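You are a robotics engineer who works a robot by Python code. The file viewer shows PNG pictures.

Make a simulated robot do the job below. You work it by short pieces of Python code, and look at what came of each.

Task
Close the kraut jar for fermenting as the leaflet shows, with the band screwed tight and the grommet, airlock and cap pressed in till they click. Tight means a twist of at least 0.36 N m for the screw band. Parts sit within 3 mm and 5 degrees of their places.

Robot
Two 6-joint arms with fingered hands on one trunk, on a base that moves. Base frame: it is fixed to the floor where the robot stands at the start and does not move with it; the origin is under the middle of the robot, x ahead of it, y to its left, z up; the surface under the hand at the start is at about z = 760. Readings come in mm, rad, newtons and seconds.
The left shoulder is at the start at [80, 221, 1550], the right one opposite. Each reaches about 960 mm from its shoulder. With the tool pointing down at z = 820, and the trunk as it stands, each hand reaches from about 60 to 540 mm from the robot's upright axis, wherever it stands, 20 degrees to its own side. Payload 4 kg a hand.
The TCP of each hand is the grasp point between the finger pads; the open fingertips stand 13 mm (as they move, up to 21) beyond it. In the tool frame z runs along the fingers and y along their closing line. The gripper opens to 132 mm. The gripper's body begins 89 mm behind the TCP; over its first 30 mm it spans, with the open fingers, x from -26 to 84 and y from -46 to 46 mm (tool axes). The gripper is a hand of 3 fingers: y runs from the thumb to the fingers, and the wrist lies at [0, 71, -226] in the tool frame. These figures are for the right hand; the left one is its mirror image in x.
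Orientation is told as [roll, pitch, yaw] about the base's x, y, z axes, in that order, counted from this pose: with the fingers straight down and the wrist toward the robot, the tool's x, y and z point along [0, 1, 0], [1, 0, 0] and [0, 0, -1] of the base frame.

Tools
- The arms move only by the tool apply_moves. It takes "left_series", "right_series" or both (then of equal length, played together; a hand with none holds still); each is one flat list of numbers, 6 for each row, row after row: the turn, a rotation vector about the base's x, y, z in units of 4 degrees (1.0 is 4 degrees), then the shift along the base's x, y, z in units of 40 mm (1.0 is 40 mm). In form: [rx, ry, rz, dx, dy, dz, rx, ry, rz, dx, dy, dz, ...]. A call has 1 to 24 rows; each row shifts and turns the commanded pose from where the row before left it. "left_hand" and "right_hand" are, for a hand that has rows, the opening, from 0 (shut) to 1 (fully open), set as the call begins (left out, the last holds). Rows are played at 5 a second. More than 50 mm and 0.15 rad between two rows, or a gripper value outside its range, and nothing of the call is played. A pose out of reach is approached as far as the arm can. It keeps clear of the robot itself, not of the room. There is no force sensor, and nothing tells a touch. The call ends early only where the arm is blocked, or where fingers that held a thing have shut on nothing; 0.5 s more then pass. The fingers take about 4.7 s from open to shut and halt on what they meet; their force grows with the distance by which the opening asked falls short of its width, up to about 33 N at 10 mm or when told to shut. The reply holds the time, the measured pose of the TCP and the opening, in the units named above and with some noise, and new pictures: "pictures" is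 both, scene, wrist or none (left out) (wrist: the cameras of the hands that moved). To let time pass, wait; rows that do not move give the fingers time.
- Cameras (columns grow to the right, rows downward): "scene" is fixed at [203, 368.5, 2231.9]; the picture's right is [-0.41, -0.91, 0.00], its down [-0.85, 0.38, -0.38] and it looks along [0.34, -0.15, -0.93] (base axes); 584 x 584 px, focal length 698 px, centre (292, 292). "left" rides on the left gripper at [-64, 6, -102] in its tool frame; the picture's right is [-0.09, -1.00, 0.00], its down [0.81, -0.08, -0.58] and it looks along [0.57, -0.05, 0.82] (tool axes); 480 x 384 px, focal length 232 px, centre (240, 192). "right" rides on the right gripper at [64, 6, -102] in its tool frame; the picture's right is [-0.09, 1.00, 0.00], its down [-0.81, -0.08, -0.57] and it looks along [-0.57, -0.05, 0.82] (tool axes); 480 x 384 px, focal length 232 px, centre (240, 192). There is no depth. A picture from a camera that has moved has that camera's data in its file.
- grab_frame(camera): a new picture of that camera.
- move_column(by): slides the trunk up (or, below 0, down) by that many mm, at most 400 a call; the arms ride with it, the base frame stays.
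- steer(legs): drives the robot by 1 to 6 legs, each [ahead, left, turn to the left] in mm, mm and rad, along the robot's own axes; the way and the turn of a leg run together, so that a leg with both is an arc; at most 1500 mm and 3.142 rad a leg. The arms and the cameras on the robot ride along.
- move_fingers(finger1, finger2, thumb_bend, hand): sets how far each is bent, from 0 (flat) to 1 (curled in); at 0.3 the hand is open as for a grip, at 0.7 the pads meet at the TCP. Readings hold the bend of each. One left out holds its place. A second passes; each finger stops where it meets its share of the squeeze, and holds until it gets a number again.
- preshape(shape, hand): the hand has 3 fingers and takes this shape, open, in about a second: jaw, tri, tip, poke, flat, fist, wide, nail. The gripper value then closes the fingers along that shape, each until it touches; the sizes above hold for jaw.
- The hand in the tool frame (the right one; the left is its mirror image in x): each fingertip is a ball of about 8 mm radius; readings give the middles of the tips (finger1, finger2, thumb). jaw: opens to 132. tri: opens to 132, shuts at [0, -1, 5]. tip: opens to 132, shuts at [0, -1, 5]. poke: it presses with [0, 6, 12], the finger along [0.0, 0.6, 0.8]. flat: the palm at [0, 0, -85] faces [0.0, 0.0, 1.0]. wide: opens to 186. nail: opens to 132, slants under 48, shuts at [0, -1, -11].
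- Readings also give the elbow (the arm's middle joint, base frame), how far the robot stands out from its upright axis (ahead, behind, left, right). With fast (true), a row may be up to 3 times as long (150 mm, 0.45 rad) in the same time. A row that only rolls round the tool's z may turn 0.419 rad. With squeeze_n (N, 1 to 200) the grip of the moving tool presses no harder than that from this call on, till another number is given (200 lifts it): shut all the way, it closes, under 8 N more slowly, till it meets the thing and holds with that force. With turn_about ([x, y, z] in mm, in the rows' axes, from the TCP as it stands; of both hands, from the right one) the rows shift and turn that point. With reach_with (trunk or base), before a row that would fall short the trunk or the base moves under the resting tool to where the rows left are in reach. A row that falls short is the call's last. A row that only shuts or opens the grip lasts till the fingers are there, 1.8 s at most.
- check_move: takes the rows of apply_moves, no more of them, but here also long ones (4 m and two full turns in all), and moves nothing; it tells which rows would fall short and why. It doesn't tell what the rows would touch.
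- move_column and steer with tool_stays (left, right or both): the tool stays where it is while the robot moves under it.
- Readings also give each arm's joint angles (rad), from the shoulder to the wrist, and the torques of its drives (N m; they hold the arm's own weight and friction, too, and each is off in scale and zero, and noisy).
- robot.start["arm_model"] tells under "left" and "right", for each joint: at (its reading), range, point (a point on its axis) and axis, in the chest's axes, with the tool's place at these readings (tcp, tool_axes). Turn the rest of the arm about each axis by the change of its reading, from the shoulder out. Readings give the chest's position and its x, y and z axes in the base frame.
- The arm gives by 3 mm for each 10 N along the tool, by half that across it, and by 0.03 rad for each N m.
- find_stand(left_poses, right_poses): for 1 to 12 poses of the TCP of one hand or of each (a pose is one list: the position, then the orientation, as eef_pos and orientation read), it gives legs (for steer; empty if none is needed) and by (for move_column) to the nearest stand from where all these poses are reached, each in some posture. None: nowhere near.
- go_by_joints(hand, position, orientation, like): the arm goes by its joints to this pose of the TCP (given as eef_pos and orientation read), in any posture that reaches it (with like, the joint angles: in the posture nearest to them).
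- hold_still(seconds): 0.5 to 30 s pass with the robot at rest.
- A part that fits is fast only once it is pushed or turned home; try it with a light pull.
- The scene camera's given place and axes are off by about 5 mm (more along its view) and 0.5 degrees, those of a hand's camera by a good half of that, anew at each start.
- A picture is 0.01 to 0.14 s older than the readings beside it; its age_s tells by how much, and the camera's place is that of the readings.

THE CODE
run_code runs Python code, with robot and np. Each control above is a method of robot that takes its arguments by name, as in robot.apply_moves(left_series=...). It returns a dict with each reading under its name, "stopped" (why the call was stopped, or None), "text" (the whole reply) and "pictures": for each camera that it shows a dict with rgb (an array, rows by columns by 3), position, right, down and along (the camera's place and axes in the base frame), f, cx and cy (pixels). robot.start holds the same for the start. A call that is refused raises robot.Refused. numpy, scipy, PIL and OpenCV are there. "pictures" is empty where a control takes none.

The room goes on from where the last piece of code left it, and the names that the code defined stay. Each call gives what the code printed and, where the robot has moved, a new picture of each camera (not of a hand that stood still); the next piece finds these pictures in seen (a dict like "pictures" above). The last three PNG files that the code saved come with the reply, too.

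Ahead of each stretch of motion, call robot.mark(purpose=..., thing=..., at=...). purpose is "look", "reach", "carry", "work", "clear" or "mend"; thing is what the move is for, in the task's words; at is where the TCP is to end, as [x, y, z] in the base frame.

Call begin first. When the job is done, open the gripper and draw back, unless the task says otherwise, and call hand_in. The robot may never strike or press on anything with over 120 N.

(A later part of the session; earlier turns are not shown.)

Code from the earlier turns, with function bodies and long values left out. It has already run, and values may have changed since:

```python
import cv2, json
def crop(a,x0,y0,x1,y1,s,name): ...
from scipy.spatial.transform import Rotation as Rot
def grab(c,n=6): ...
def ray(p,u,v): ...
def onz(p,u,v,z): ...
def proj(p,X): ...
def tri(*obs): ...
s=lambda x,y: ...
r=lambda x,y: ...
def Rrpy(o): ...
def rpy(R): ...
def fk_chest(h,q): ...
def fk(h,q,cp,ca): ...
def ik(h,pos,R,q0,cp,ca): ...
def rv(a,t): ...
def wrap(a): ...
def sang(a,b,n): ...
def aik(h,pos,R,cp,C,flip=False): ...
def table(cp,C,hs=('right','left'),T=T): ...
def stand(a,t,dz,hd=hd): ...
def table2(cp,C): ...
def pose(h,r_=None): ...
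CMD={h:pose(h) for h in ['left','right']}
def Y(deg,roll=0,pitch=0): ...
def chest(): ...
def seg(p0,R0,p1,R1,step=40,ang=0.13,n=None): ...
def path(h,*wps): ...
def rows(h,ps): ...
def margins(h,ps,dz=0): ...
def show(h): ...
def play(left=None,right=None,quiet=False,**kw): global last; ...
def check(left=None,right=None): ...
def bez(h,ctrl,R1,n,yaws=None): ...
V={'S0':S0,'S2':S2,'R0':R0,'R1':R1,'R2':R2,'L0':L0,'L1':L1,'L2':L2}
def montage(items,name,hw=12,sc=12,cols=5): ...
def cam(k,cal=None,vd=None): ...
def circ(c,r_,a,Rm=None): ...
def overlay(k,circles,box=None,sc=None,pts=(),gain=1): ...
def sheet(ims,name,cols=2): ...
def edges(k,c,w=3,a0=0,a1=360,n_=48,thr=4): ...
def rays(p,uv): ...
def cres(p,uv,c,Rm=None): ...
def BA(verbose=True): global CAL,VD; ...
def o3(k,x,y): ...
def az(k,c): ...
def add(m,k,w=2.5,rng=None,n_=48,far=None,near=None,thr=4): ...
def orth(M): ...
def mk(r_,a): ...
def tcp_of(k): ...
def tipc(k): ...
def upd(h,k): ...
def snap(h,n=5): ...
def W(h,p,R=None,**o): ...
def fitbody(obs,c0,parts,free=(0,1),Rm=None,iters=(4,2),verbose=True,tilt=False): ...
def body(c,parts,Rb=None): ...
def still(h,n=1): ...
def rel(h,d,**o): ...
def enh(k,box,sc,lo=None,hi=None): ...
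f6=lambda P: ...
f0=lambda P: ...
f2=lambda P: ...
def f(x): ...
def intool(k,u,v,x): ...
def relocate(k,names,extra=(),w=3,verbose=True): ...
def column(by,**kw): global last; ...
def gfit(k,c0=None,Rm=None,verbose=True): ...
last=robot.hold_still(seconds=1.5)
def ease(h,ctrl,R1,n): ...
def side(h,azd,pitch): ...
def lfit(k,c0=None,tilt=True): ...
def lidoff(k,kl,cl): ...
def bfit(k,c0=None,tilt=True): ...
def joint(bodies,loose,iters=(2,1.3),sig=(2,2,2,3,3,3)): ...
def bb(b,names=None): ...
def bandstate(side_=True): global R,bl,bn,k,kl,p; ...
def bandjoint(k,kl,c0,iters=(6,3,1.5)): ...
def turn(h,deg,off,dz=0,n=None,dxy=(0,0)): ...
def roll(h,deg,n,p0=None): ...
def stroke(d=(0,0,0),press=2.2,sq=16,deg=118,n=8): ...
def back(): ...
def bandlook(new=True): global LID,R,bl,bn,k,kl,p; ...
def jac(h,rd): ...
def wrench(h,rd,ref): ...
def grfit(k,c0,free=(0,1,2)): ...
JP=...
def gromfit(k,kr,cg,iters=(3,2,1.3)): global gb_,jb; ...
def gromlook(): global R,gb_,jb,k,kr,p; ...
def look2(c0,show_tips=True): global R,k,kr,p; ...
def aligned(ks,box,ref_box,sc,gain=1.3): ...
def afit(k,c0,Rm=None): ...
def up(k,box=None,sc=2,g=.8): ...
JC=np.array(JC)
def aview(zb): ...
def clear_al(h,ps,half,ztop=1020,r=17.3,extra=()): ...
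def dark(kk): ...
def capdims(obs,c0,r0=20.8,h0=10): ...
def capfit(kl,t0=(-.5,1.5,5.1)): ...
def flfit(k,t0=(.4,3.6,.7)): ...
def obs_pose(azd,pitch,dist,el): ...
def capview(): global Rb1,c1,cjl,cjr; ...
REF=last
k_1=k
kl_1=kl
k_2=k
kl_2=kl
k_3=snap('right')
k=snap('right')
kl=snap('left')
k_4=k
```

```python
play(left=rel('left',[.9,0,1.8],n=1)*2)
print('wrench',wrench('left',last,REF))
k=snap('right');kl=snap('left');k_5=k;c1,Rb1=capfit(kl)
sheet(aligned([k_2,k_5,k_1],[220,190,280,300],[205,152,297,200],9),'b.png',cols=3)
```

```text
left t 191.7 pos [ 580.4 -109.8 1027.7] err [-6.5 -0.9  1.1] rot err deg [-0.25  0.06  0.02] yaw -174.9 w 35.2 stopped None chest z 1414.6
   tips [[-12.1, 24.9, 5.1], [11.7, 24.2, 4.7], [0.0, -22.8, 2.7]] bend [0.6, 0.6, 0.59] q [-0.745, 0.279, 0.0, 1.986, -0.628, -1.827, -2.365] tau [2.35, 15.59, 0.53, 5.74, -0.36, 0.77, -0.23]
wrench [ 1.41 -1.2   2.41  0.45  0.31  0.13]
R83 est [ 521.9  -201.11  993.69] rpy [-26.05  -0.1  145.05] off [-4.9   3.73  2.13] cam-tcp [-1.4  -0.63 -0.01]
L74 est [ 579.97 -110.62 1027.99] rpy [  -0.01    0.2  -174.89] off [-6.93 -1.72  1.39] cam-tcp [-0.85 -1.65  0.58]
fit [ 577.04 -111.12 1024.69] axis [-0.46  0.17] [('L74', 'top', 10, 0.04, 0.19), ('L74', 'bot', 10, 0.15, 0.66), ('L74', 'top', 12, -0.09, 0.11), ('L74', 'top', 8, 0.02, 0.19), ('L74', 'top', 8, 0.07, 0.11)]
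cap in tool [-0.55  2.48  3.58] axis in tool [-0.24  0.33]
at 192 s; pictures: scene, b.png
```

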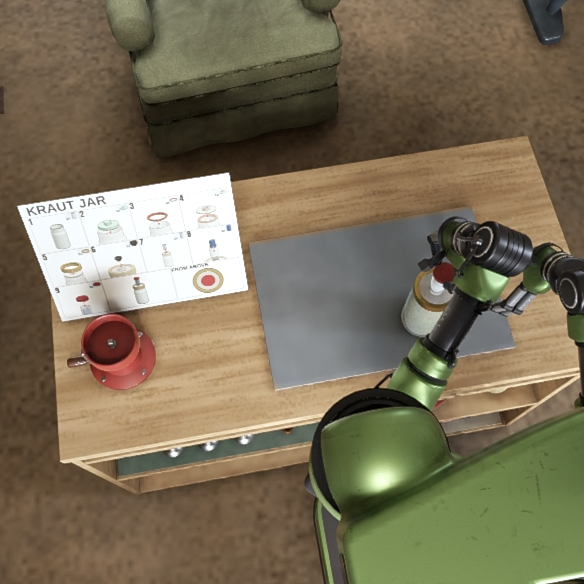

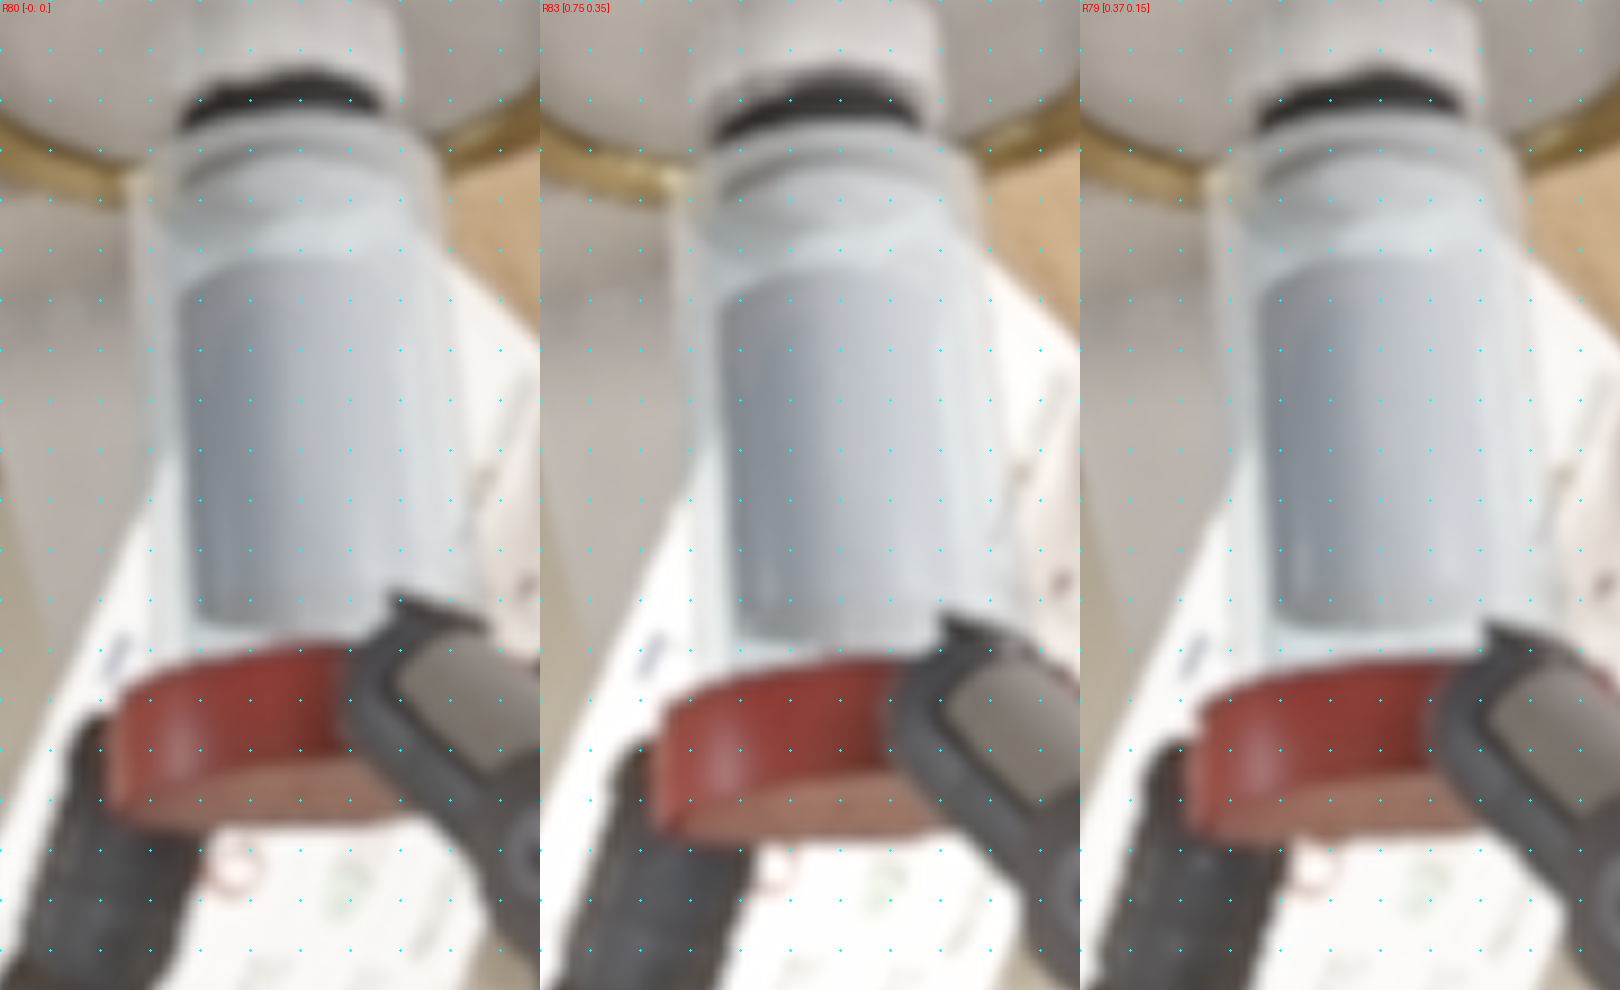

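```python
robot.mark(purpose='mend',thing='grommet',at=[580.8,-110,1025])
REFu=last
play(left=rel('left',[.7,-.2,7.5],n=3))
print('wrench',wrench('left',last,REFu))
k=snap('right');kl=snap('left');k_6=k;capview()
sheet(aligned([k_2,k_6],[220,185,290,305],[205,152,297,200],9),'b.png',cols=3)
```

```text
left t 192.8 pos [ 581.2 -111.7 1035.7] err [-6.4 -2.6  1.6] rot err deg [-0.25  0.06  0.02] yaw -174.9 w 34.9 stopped None chest z 1414.6
   tips [[-12.1, 24.9, 5.1], [11.7, 24.2, 4.7], [0.0, -22.8, 2.7]] bend [0.6, 0.6, 0.59] q [-0.744, 0.293, 0.0, 1.99, -0.634, -1.84, -2.375] tau [1.81, 15.14, 0.41, 6.13, -0.34, 0.62, -0.21]
wrench [-2.53  1.26  0.06 -0.24 -0.43 -0.04]
R84 est [ 522.19 -201.12  993.48] rpy [-26.04  -0.1  145.05] off [-4.6   3.72  1.92] cam-tcp [-1.41 -0.64 -0.04]
L75 est [ 581.17 -111.95 1035.77] rpy [   0.      0.25 -174.89] off [-6.43 -2.85  1.67] cam-tcp [-0.07 -0.5   0.13]
fit [ 578.65 -112.15 1031.95] axis [-1.03 -0.6 ] [('L75', 'top', 10, -0.03, 0.31), ('L75', 'bot', 12, 0.12, 0.54), ('L75', 'top', 12, -0.12, 0.18), ('L75', 'top', 6, 0.01, 0.16), ('L75', 'top', 8, 0.09, 0.09)]
cap in tool [-0.27  2.48  3.87] axis in tool [0.51 0.86]
fit [ 578.09 -110.39  940.99] axis [0. 0.] [('L75', 'top', 12, 0.15, 0.39), ('L75', 'top', 13, 0.11, 0.5), ('L75', 'in', 40, -0.09, 0.21)]
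fit [ 578.09 -110.28  941.9 ] axis [0. 0.] [('L75', 'top', 13, 0.29, 0.41), ('L75', 'top', 13, 0.41, 0.41), ('L75', 'in', 40, -0.1, 0.29)]
fit [ 579.14 -110.35  939.46] axis [0. 0.] [('R84', 'top', 13, -0.15, 0.2), ('R84', 'top', 12, -0.27, 0.32), ('R84', 'in', 33, -0.63, 0.63), ('R84', 'bot', 22, 0.37, 0.37)]
left view: cap - jar [ 0.56 -1.76 90.96] [ 0.56 -1.87 90.05]
at 193 s; pictures: scene, left, a.png, b.png
```

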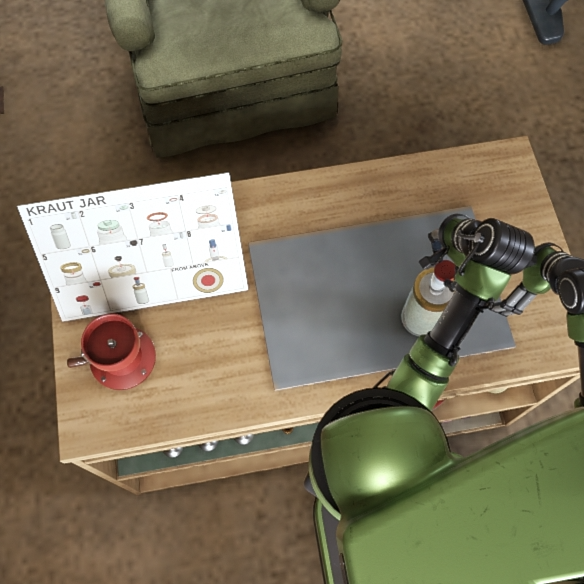

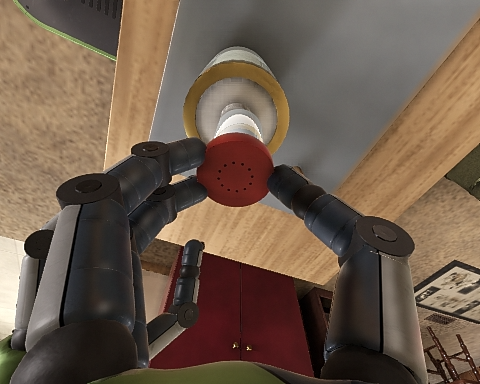

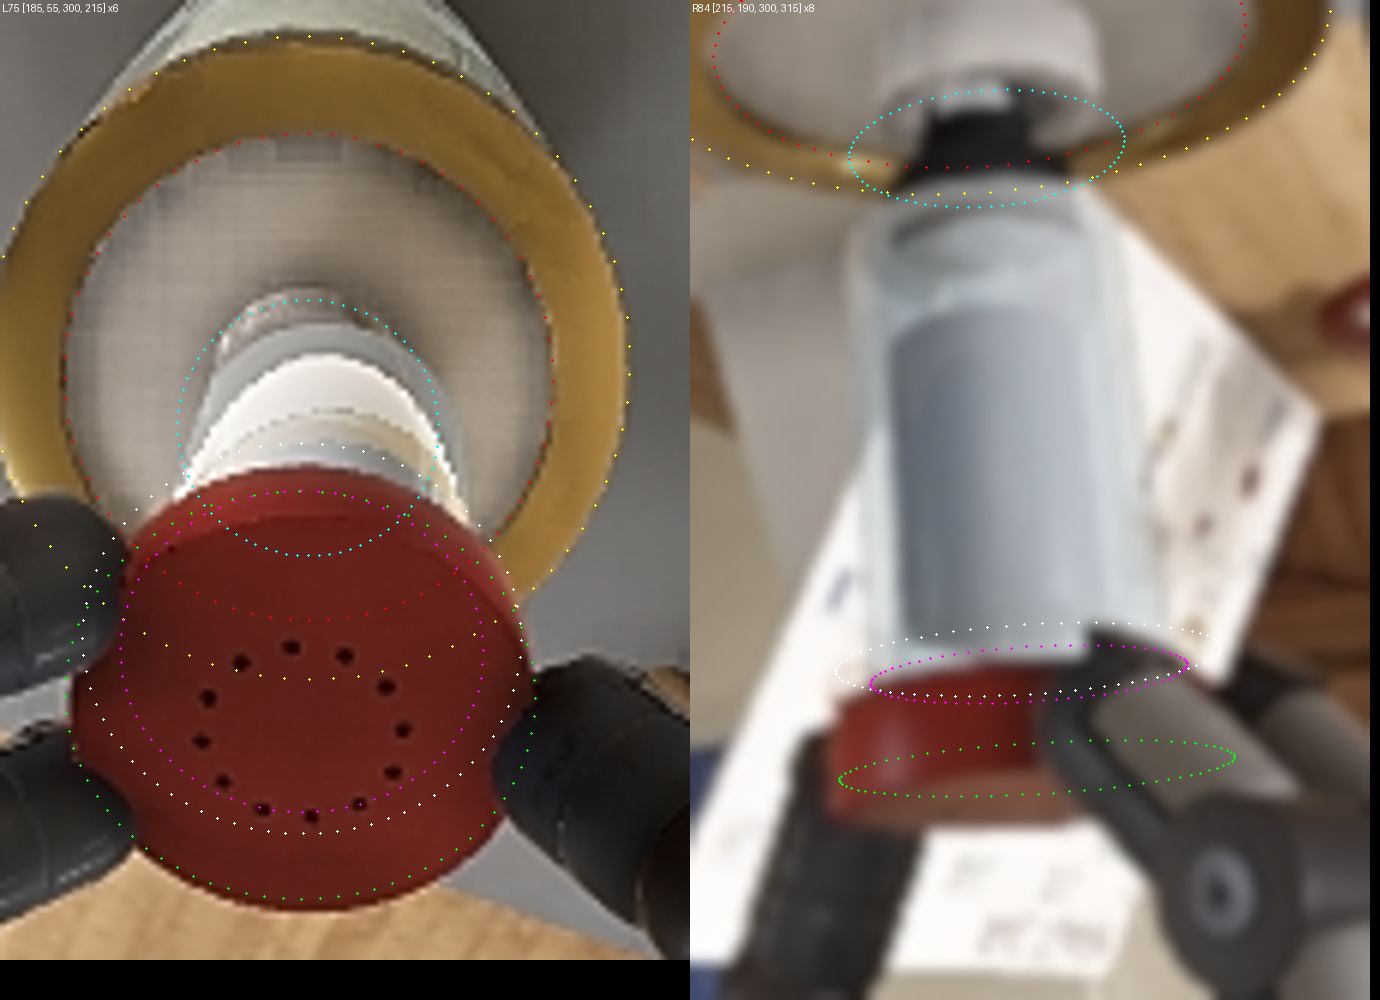

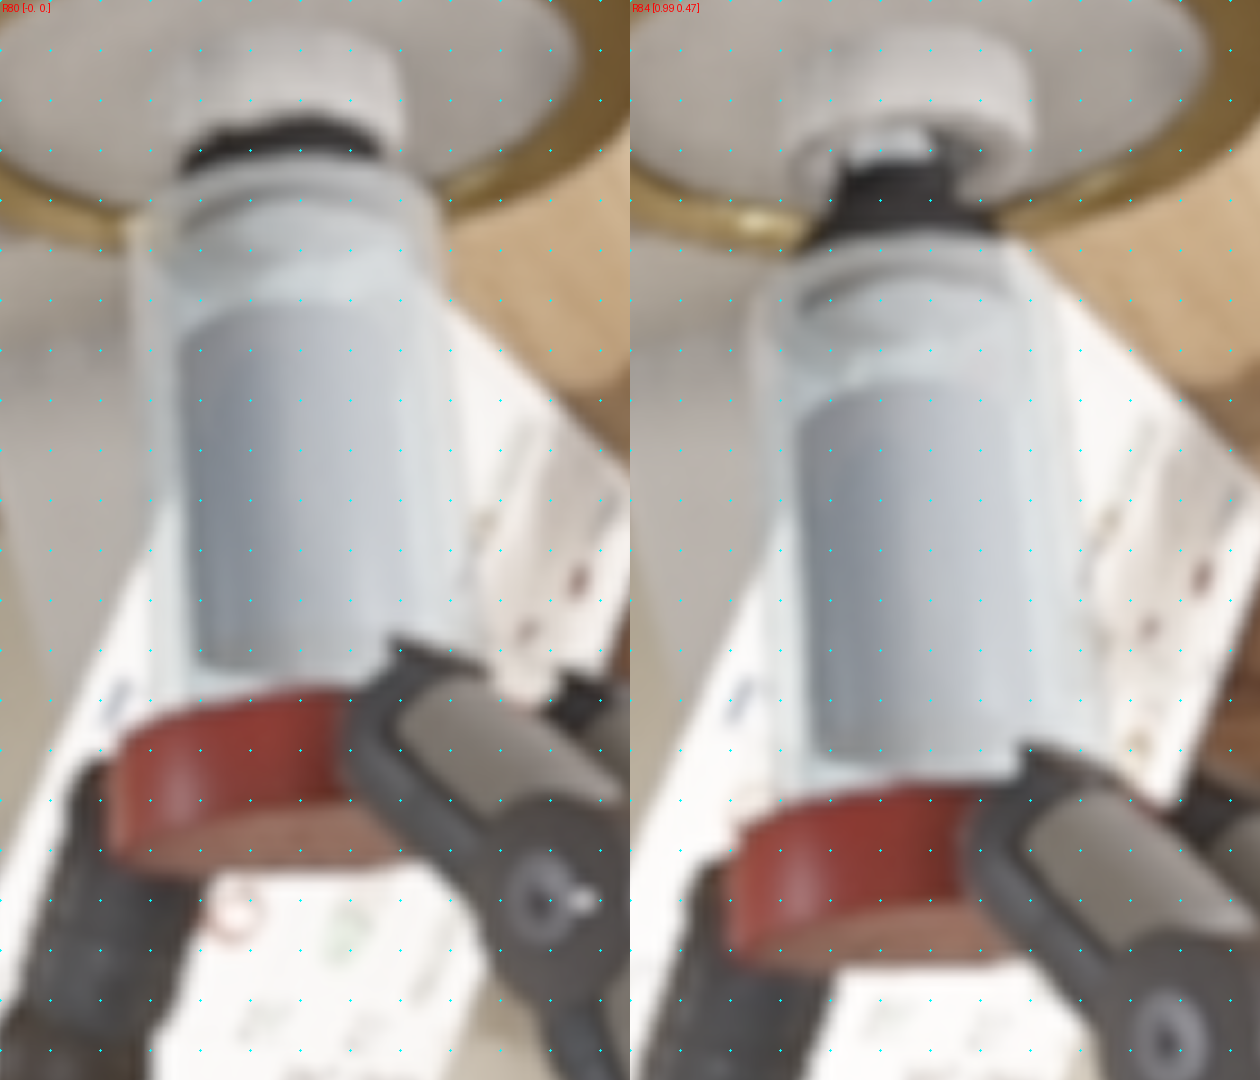

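```python
ST={'b':(0,17.3),'w':(0,15.0)}
def stack(kl,lift,guess=(0,0)):
    cj=fitbody([(kl,'top',80,40),(kl,'top',-80,40),(kl,'in','near',120)],JC,JP,verbose=False)
    cb_=fitbody([(kl,'b','near',75)],cj+[guess[0],guess[1],17.3+lift],ST,iters=(1.5,1.2))
    cw=fitbody([(kl,'b','near',50)],cj+[guess[0],guess[1],17.3+lift+19],ST,iters=(3,1.5))
    print(kl,'bottom',cb_-cj,'white',cw-cj)
    return overlay(kl,[[*cb_,17.3],[*cw,17.3]],box=[205,95,275,150],sc=10)
sheet([stack(kl_2,0),stack(kl_1,0),stack(kl,9,(2.2,-.2)),enh(kl,[205,95,275,150],10)],'a.png')
sheet([up(k,[230,185,275,225],16,1),enh(k,[230,185,275,225],16)],'b.png')
```

```text
fit [ 577.99 -109.22  959.2 ] axis [0. 0.] [('L72', 'b', 23, 0.01, 0.1)]
fit [ 575.96 -107.63  978.2 ] axis [0. 0.] [('L72', 'b', 13, 0.12, 0.43)]
L72 bottom [ 0.03 -0.43 17.3 ] white [-2.    1.15 36.3 ]
fit [ 577.11 -108.24  959.2 ] axis [0. 0.] [('L71', 'b', 21, 0.0, 0.09)]
fit [ 575.09 -106.93  978.2 ] axis [0. 0.] [('L71', 'b', 13, -0.01, 0.27)]
L71 bottom [ 0.11 -0.43 17.3 ] white [-1.91  0.89 36.3 ]
fit [ 580.4  -110.28  968.2 ] axis [0. 0.] [('L75', 'b', 25, 0.03, 0.09)]
fit [ 580.52 -109.26  987.2 ] axis [0. 0.] [('L75', 'b', 12, 0.16, 0.64)]
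L75 bottom [ 2.31 -0.   26.3 ] white [ 2.43  1.02 45.3 ]
at 193 s; pictures: a.png, b.png
```

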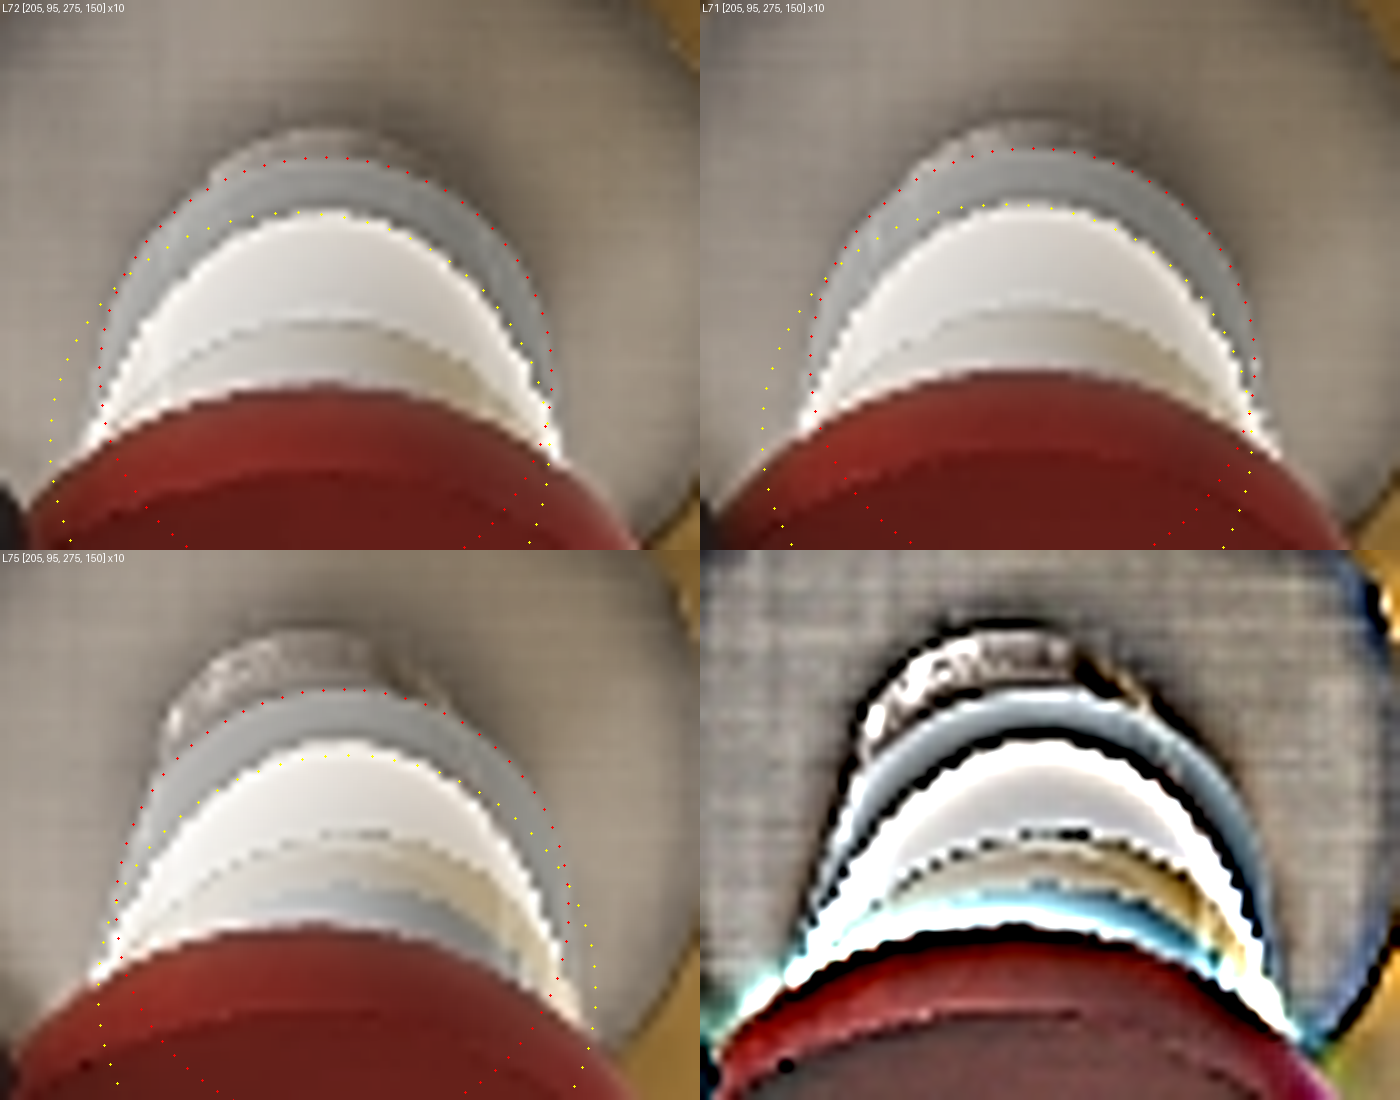

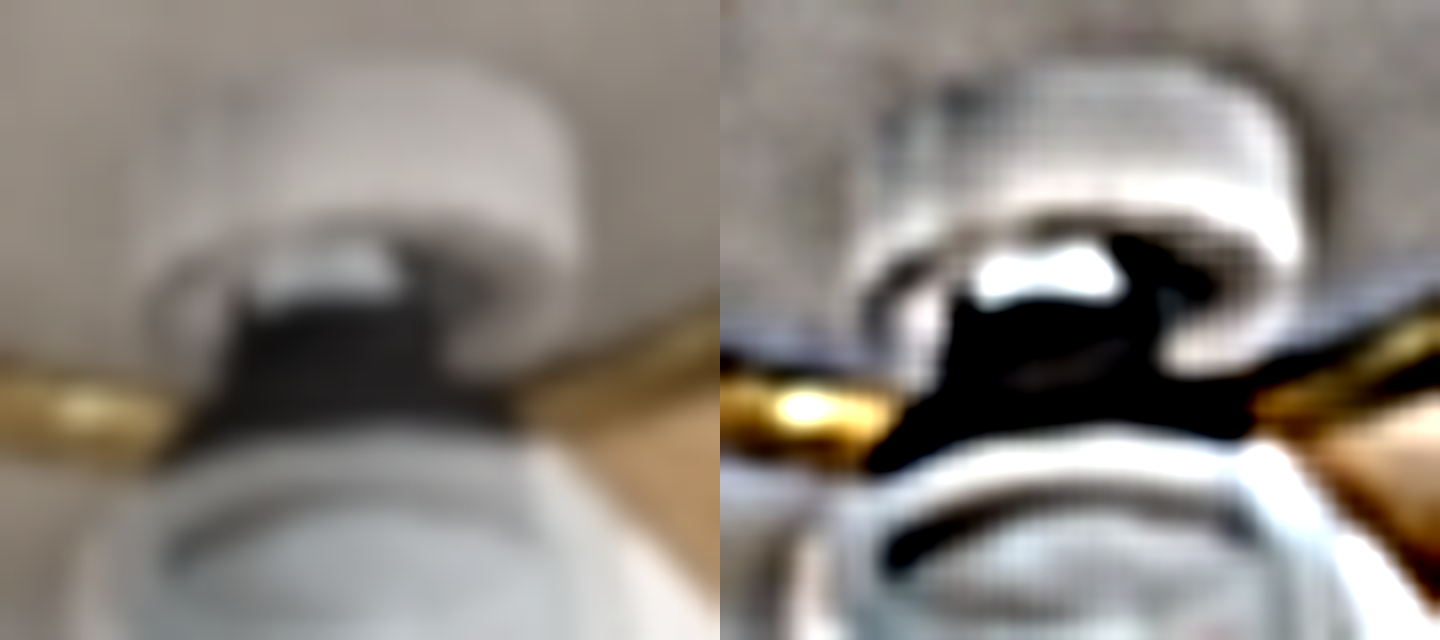

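```python
p0,R0c=CMD['left']
Rn=Rot.from_rotvec([-.024,.0238,0]).as_matrix()@R0c
play(left=path('left',(p0+[-.7,.9,-1.2],Rn,dict(n=2))))
k=snap('right');kl=snap('left');capview()
lift=tcp_of(kl)[0][2]-1026.8;print('lift',lift)
sheet([stack(kl,lift),up(k,[230,185,275,225],16,1)],'b.png')
```

```text
left t 193.5 pos [ 581.  -109.5 1034.6] err [-5.9 -1.3  1.7] rot err deg [ 0.03 -0.02 -0.03] yaw -174.9 w 34.9 stopped None chest z 1414.6
   tips [[-12.1, 24.9, 5.1], [11.7, 24.2, 4.7], [0.0, -22.8, 2.7]] bend [0.6, 0.6, 0.59] q [-0.728, 0.288, 0.0, 1.998, -0.599, -1.845, -2.372] tau [2.12, 14.4, 0.45, 6.15, -0.13, 0.64, -0.13]
R85 est [ 521.71 -200.55  993.37] rpy [-26.01  -0.14 145.1 ] off [-5.09  4.29  1.81] cam-tcp [-1.18 -1.7  -0.85]
L76 est [ 581.03 -109.52 1034.63] rpy [   0.95   -1.12 -174.93] off [-5.87 -1.32  1.73] cam-tcp [ 0.06 -0.04  0.06]
fit [ 578.63 -109.38 1031.02] axis [0.32 0.14] [('L76', 'top', 11, -0.04, 0.24), ('L76', 'bot', 12, 0.03, 0.37), ('L76', 'top', 11, -0.06, 0.13), ('L76', 'top', 8, 0.03, 0.14), ('L76', 'top', 8, 0.03, 0.05)]
cap in tool [-0.44  2.33  3.67] axis in tool [0.83 0.82]
fit [ 578.45 -109.54  940.99] axis [0. 0.] [('L76', 'top', 12, 0.09, 0.32), ('L76', 'top', 13, 0.11, 0.16), ('L76', 'in', 40, -0.24, 0.46)]
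fit [ 578.48 -109.33  941.9 ] axis [0. 0.] [('L76', 'top', 12, 0.26, 0.31), ('L76', 'top', 13, 0.36, 0.36), ('L76', 'in', 40, -0.17, 0.47)]
fit [ 578.74 -110.19  938.89] axis [0. 0.] [('R85', 'top', 12, -0.1, 0.15), ('R85', 'top', 12, -0.32, 0.33), ('R85', 'in', 33, -0.72, 0.72), ('R85', 'bot', 23, 0.29, 0.29)]
left view: cap - jar [ 0.17  0.16 90.03] [ 0.14 -0.05 89.12]
lift 7.857137815056603
fit [ 578.96 -108.79  967.06] axis [0. 0.] [('L76', 'b', 21, 0.05, 0.08)]
fit [ 578.95 -107.84  986.06] axis [0. 0.] [('L76', 'b', 9, 0.1, 0.5)]
L76 bottom [ 0.48  0.54 25.16] white [ 0.47  1.5  44.16]
at 194 s; pictures: scene, a.png, b.png
```

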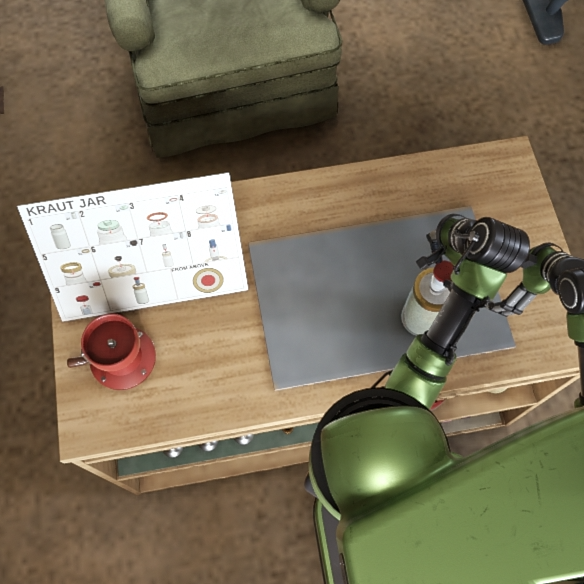

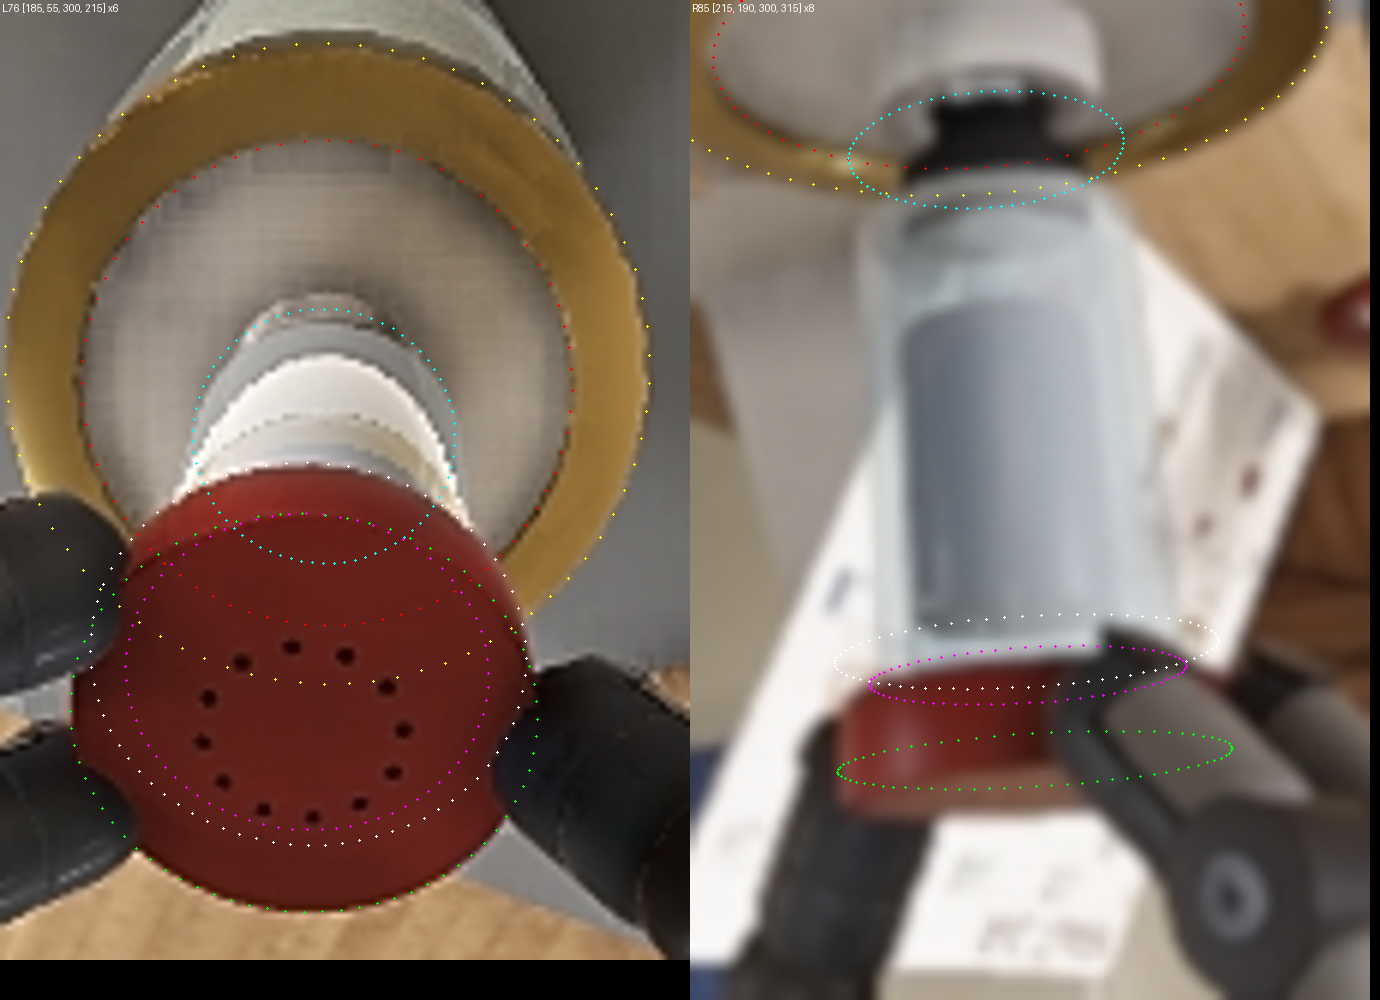

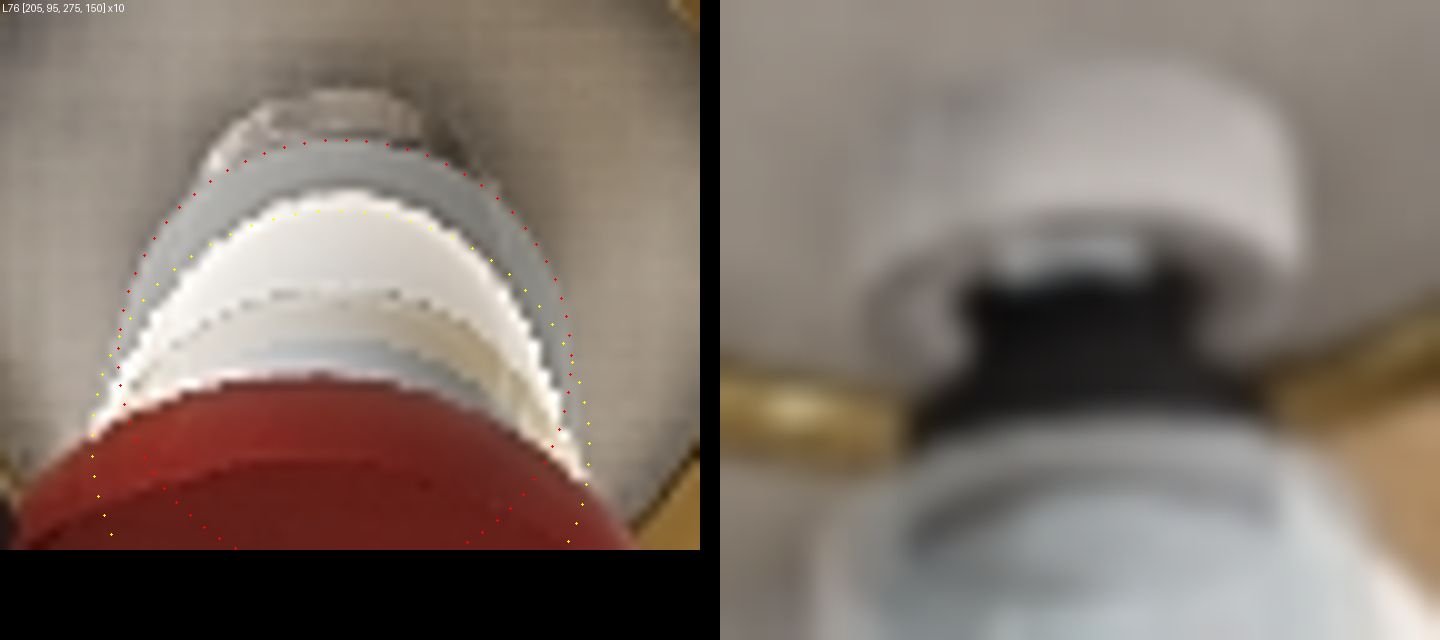

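```python
REF=last
play(left=rel('left',[0,-.5,-7.5],n=3))
print('wrench',wrench('left',last,REF))
k=snap('right');kl=snap('left');k_7=k;capview()
lift=tcp_of(kl)[0][2]-1026.8;print('lift',lift);stack(kl,lift)
sheet(aligned([k_2,k_7],[220,185,290,305],[205,152,297,200],9),'a.png',cols=3)
```

```text
left t 194.4 pos [ 580.  -108.9 1028. ] err [-6.9 -0.2  2.6] rot err deg [ 0.02  0.09 -0.03] yaw -174.9 w 34.9 stopped None chest z 1414.6
   tips [[-12.1, 24.9, 5.1], [11.7, 24.2, 4.7], [0.0, -22.8, 2.7]] bend [0.6, 0.6, 0.59] q [-0.728, 0.278, 0.0, 1.991, -0.595, -1.831, -2.361] tau [1.2, 13.53, 0.46, 5.22, -0.15, 0.67, -0.12]
wrench [-1.12 -2.2  -2.56  0.49 -0.46  0.15]
R86 est [ 521.71 -200.55  993.38] rpy [-26.01  -0.14 145.1 ] off [-5.09  4.3   1.81] cam-tcp [-1.18 -1.7  -0.85]
L77 est [ 579.83 -108.92 1028.02] rpy [   0.95   -1.24 -174.93] off [-7.07 -0.22  2.62] cam-tcp [-0.34 -0.04  0.04]
fit [ 577.3  -109.06 1024.11] axis [0.81 1.14] [('L77', 'top', 12, 0.08, 0.23), ('L77', 'bot', 10, 0.06, 0.41), ('L77', 'top', 11, -0.07, 0.08), ('L77', 'top', 7, 0.08, 0.21), ('L77', 'top', 8, -0.05, 0.07)]
cap in tool [-0.16  2.28  3.98] axis in tool [-0.14  0.36]
fit [ 577.33 -108.87  941.12] axis [0. 0.] [('L77', 'top', 12, 0.25, 0.4), ('L77', 'top', 13, 0.39, 0.44), ('L77', 'in', 39, -0.21, 0.35)]
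fit [ 577.32 -108.76  941.9 ] axis [0. 0.] [('L77', 'top', 12, 0.44, 0.49), ('L77', 'top', 13, 0.62, 0.62), ('L77', 'in', 40, -0.12, 0.4)]
fit [ 578.7  -110.15  938.95] axis [0. 0.] [('R86', 'top', 13, -0.15, 0.15), ('R86', 'top', 12, -0.26, 0.32), ('R86', 'in', 33, -0.63, 0.63), ('R86', 'bot', 23, 0.32, 0.32)]
left view: cap - jar [-0.04 -0.18 82.98] [-0.02 -0.3  82.21]
lift 1.2368200497332964
fit [ 577.37 -108.74  960.44] axis [0. 0.] [('L77', 'b', 23, 0.01, 0.07)]
fit [ 576.55 -107.66  979.44] axis [0. 0.] [('L77', 'b', 11, 0.09, 0.66)]
L77 bottom [ 0.05  0.02 18.54] white [-0.77  1.1  37.54]
at 194 s; pictures: scene, left, a.png
```

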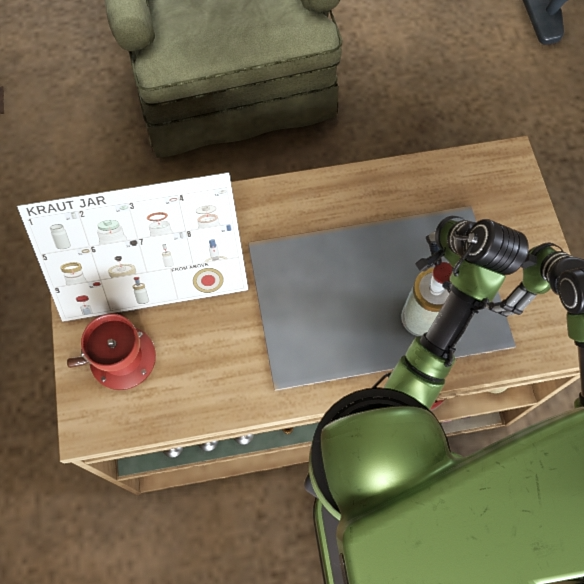

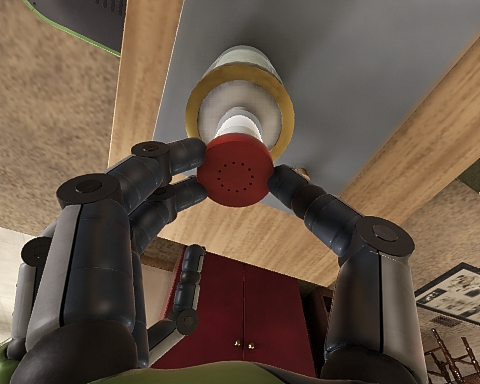

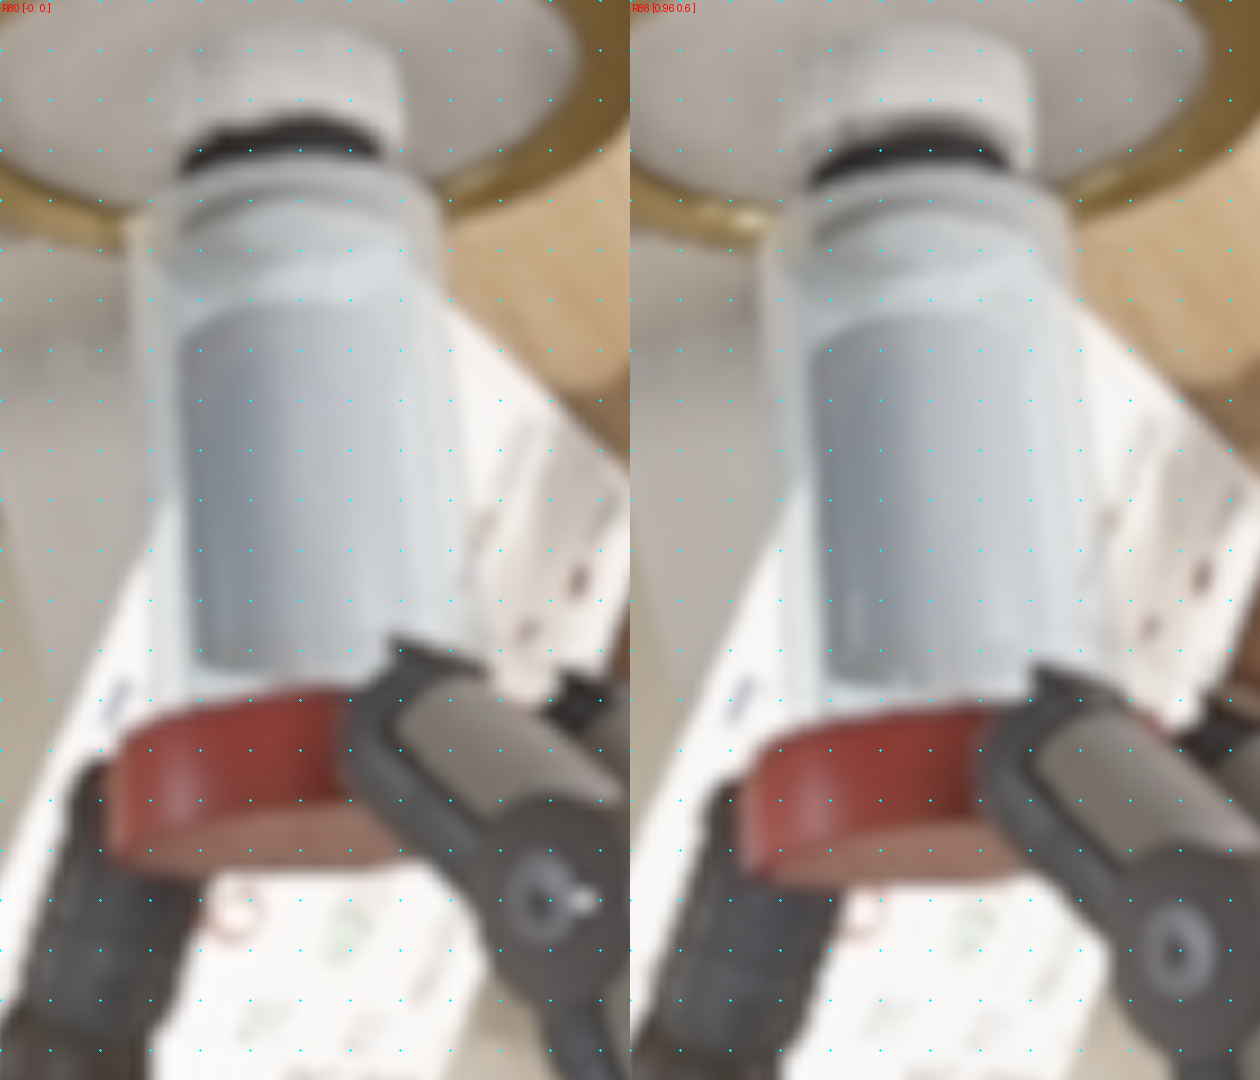

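```python
robot.mark(purpose='work',thing='grommet',at=[580.3,-109.5,1024.5])
pdet=CMD['left'][0].copy()
play(left=rel('left',[-1.3,-.2,-14.5],n=6))
print('wrench',wrench('left',last,REF))
k=snap('right');kl=snap('left');k_8=k;capview()
sheet(aligned([k_2,k_8],[220,185,290,305],[205,152,297,200],9),'a.png',cols=3)
```

```text
left t 195.7 pos [ 580.7 -110.8 1024.8] err [-4.9 -1.9 13.9] rot err deg [-0.35 -0.23  0.09] yaw -174.8 w 35.4 stopped None chest z 1415.3
   tips [[-12.1, 24.9, 5.1], [12.8, 24.0, 3.8], [0.0, -22.8, 2.7]] bend [0.6, 0.61, 0.59] q [-0.728, 0.269, 0.0, 1.988, -0.592, -1.813, -2.349] tau [0.72, 1.33, 0.43, -2.44, 0.88, -1.08, -0.26]
wrench [ -4.33  -0.1  -26.63   0.33  -0.84   0.18]
R87 est [ 520.02 -199.84  994.4 ] rpy [-26.02  -0.04 145.13] off [-6.78  5.01  2.84] cam-tcp [-0.96  0.53  0.8 ]
L78 est [ 579.88 -110.12 1024.51] rpy [   1.43   -0.88 -174.84] off [-5.72 -1.22 13.61] cam-tcp [-1.65  1.36 -0.59]
fit [ 577.24 -109.2  1016.92] axis [-7.54 22.45] [('L78', 'top', 7, 0.33, 0.52), ('L78', 'bot', 9, 0.0, 0.29), ('L78', 'top', 14, 0.05, 0.67), ('L78', 'top', 8, -0.16, 0.16), ('L78', 'top', 8, 0.08, 0.16)]
cap in tool [-0.59  1.68  7.31] axis in tool [-21.68   6.28]
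fit [ 577.42 -109.31  940.28] axis [0. 0.] [('L78', 'top', 12, 0.16, 0.36), ('L78', 'top', 13, 0.15, 0.33), ('L78', 'in', 40, -0.17, 0.46)]
fit [ 577.34 -108.98  941.9 ] axis [0. 0.] [('L78', 'top', 12, 0.54, 0.54), ('L78', 'top', 13, 0.55, 0.55), ('L78', 'in', 39, -0.05, 0.46)]
fit [ 577.78 -108.64  940.56] axis [0. 0.] [('R87', 'top', 13, -0.14, 0.14), ('R87', 'top', 12, -0.14, 0.23), ('R87', 'in', 33, -0.66, 0.66), ('R87', 'bot', 23, 0.34, 0.34)]
left view: cap - jar [-0.18  0.11 76.63] [-0.1  -0.22 75.02]
at 196 s; pictures: scene, left, a.png
```

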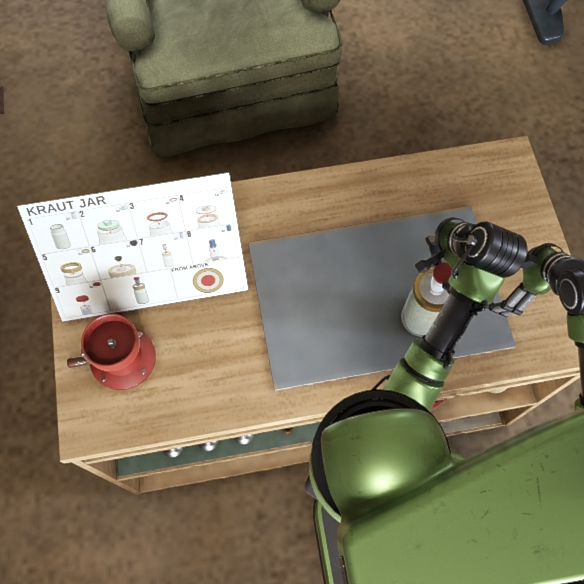

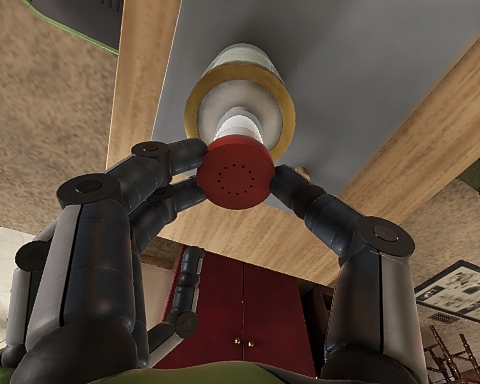

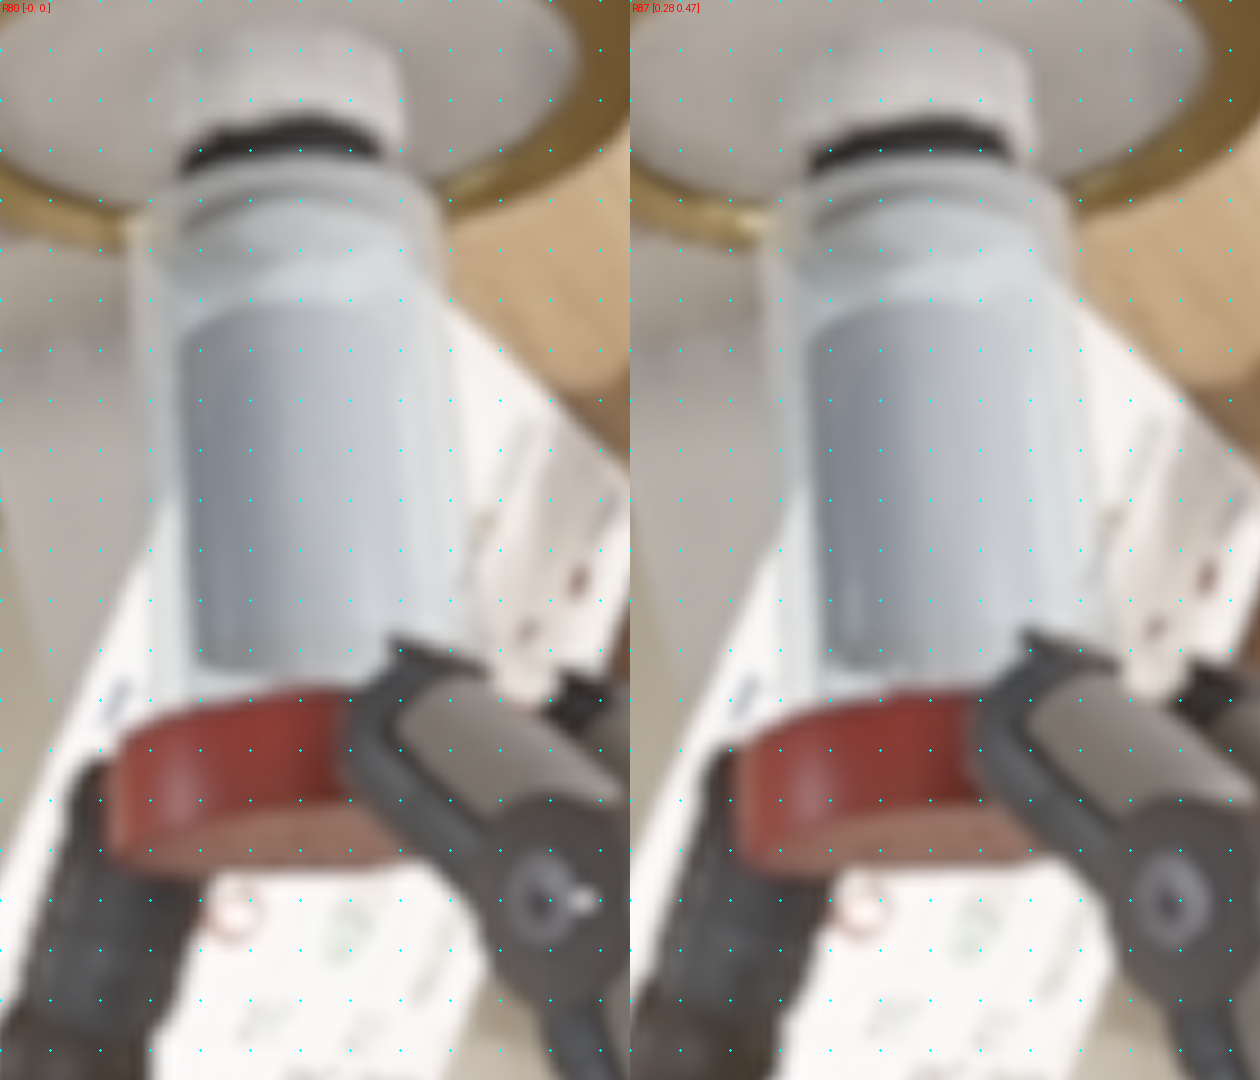

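```python
def holes(kk):
    g=V[kk]['rgb'][...,0].astype(np.float32);d=cv2.GaussianBlur(g,(0,0),2.5)-cv2.GaussianBlur(g,(0,0),.7)
    m=np.zeros_like(d,bool);m[155:200,215:260]=1
    from scipy.ndimage import maximum_filter
    yy,xx=np.where((d==maximum_filter(d,5))&m);o=np.argsort(-d[yy,xx])[:12];P=[]
    for y,x_ in zip(yy[o],xx[o]):
        w=np.clip(d[y-2:y+3,x_-2:x_+3],0,None);Yy,Xx=np.mgrid[y-2:y+3,x_-2:x_+3];P.append([(w*Xx).sum()/w.sum()+.5,(w*Yy).sum()/w.sum()+.5])
    return np.array(P)
def capoff(kk,zc=1024.3):
    cj=fitbody([(kk,'top',80,40),(kk,'top',-80,40),(kk,'in','near',120)],JC,JP,verbose=False);P=holes(kk);c=cam(kk)
    X=np.array([onz(c,u,v,zc) for u,v in P]);m=X.mean(0);r=np.linalg.norm(X-m,axis=1)
    print(kk,'cap-jar',np.round((m-cj)[:2],2),'ring',round(r.mean(),3),round(r.std(),2),'tcp',V[kk]['rd']['left_eef_pos'])
for kk in ['L71','L72','L73','L74','L77','L78']: capoff(kk)
play(left=path('left',([586.7,-108.4,1019],None,dict(n=3))))
print('wrench',wrench('left',last,REF))
k=snap('right');kl=snap('left');k_9=k;capoff(kl)
sheet(aligned([k_7,k_9],[220,185,290,305],[205,152,297,200],9),'a.png',cols=3)
```

```text
L71 cap-jar [-0.1  -1.14] ring 9.213 0.03 tcp [578.8, -110.5, 1028.4]
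L72 cap-jar [-0.21 -0.46] ring 9.123 0.03 tcp [580.9, -109.7, 1024.8]
L73 cap-jar [-1.85 -0.59] ring 9.167 0.05 tcp [578.8, -109.9, 1027.1]
L74 cap-jar [-0.75 -1.08] ring 9.189 0.04 tcp [580.4, -109.8, 1027.7]
L77 cap-jar [-0.22 -0.48] ring 9.183 0.03 tcp [580.0, -108.9, 1028.0]
L78 cap-jar [-0.61  0.21] ring 9.043 0.03 tcp [580.7, -110.8, 1024.8]
left t 196.6 pos [ 580.5 -110.5 1026.4] err [-6.2 -2.1  7.4] rot err deg [-0.15  0.07 -0.08] yaw -175.0 w 35.4 stopped None chest z 1414.7
   tips [[-12.1, 24.9, 5.1], [11.8, 23.7, 5.0], [0.0, -22.8, 2.7]] bend [0.6, 0.61, 0.59] q [-0.726, 0.274, 0.0, 1.986, -0.592, -1.822, -2.354] tau [2.18, 9.32, 0.36, 1.61, 0.16, 0.01, -0.23]
wrench [  1.79  -2.59 -11.84   0.81   0.27   0.25]
R88 est [ 520.45 -200.03  994.29] rpy [-26.02  -0.06 145.13] off [-6.35  4.82  2.73] cam-tcp [-0.9   0.54  0.78]
L79 est [ 580.68 -109.71 1026.69] rpy [   1.18   -1.16 -174.96] off [-6.02 -1.31  7.69] cam-tcp [0.37 1.58 0.58]
L79 cap-jar [-0.2  -0.78] ring 9.207 0.03 tcp [580.5, -110.5, 1026.4]
at 197 s; pictures: scene, a.png
```

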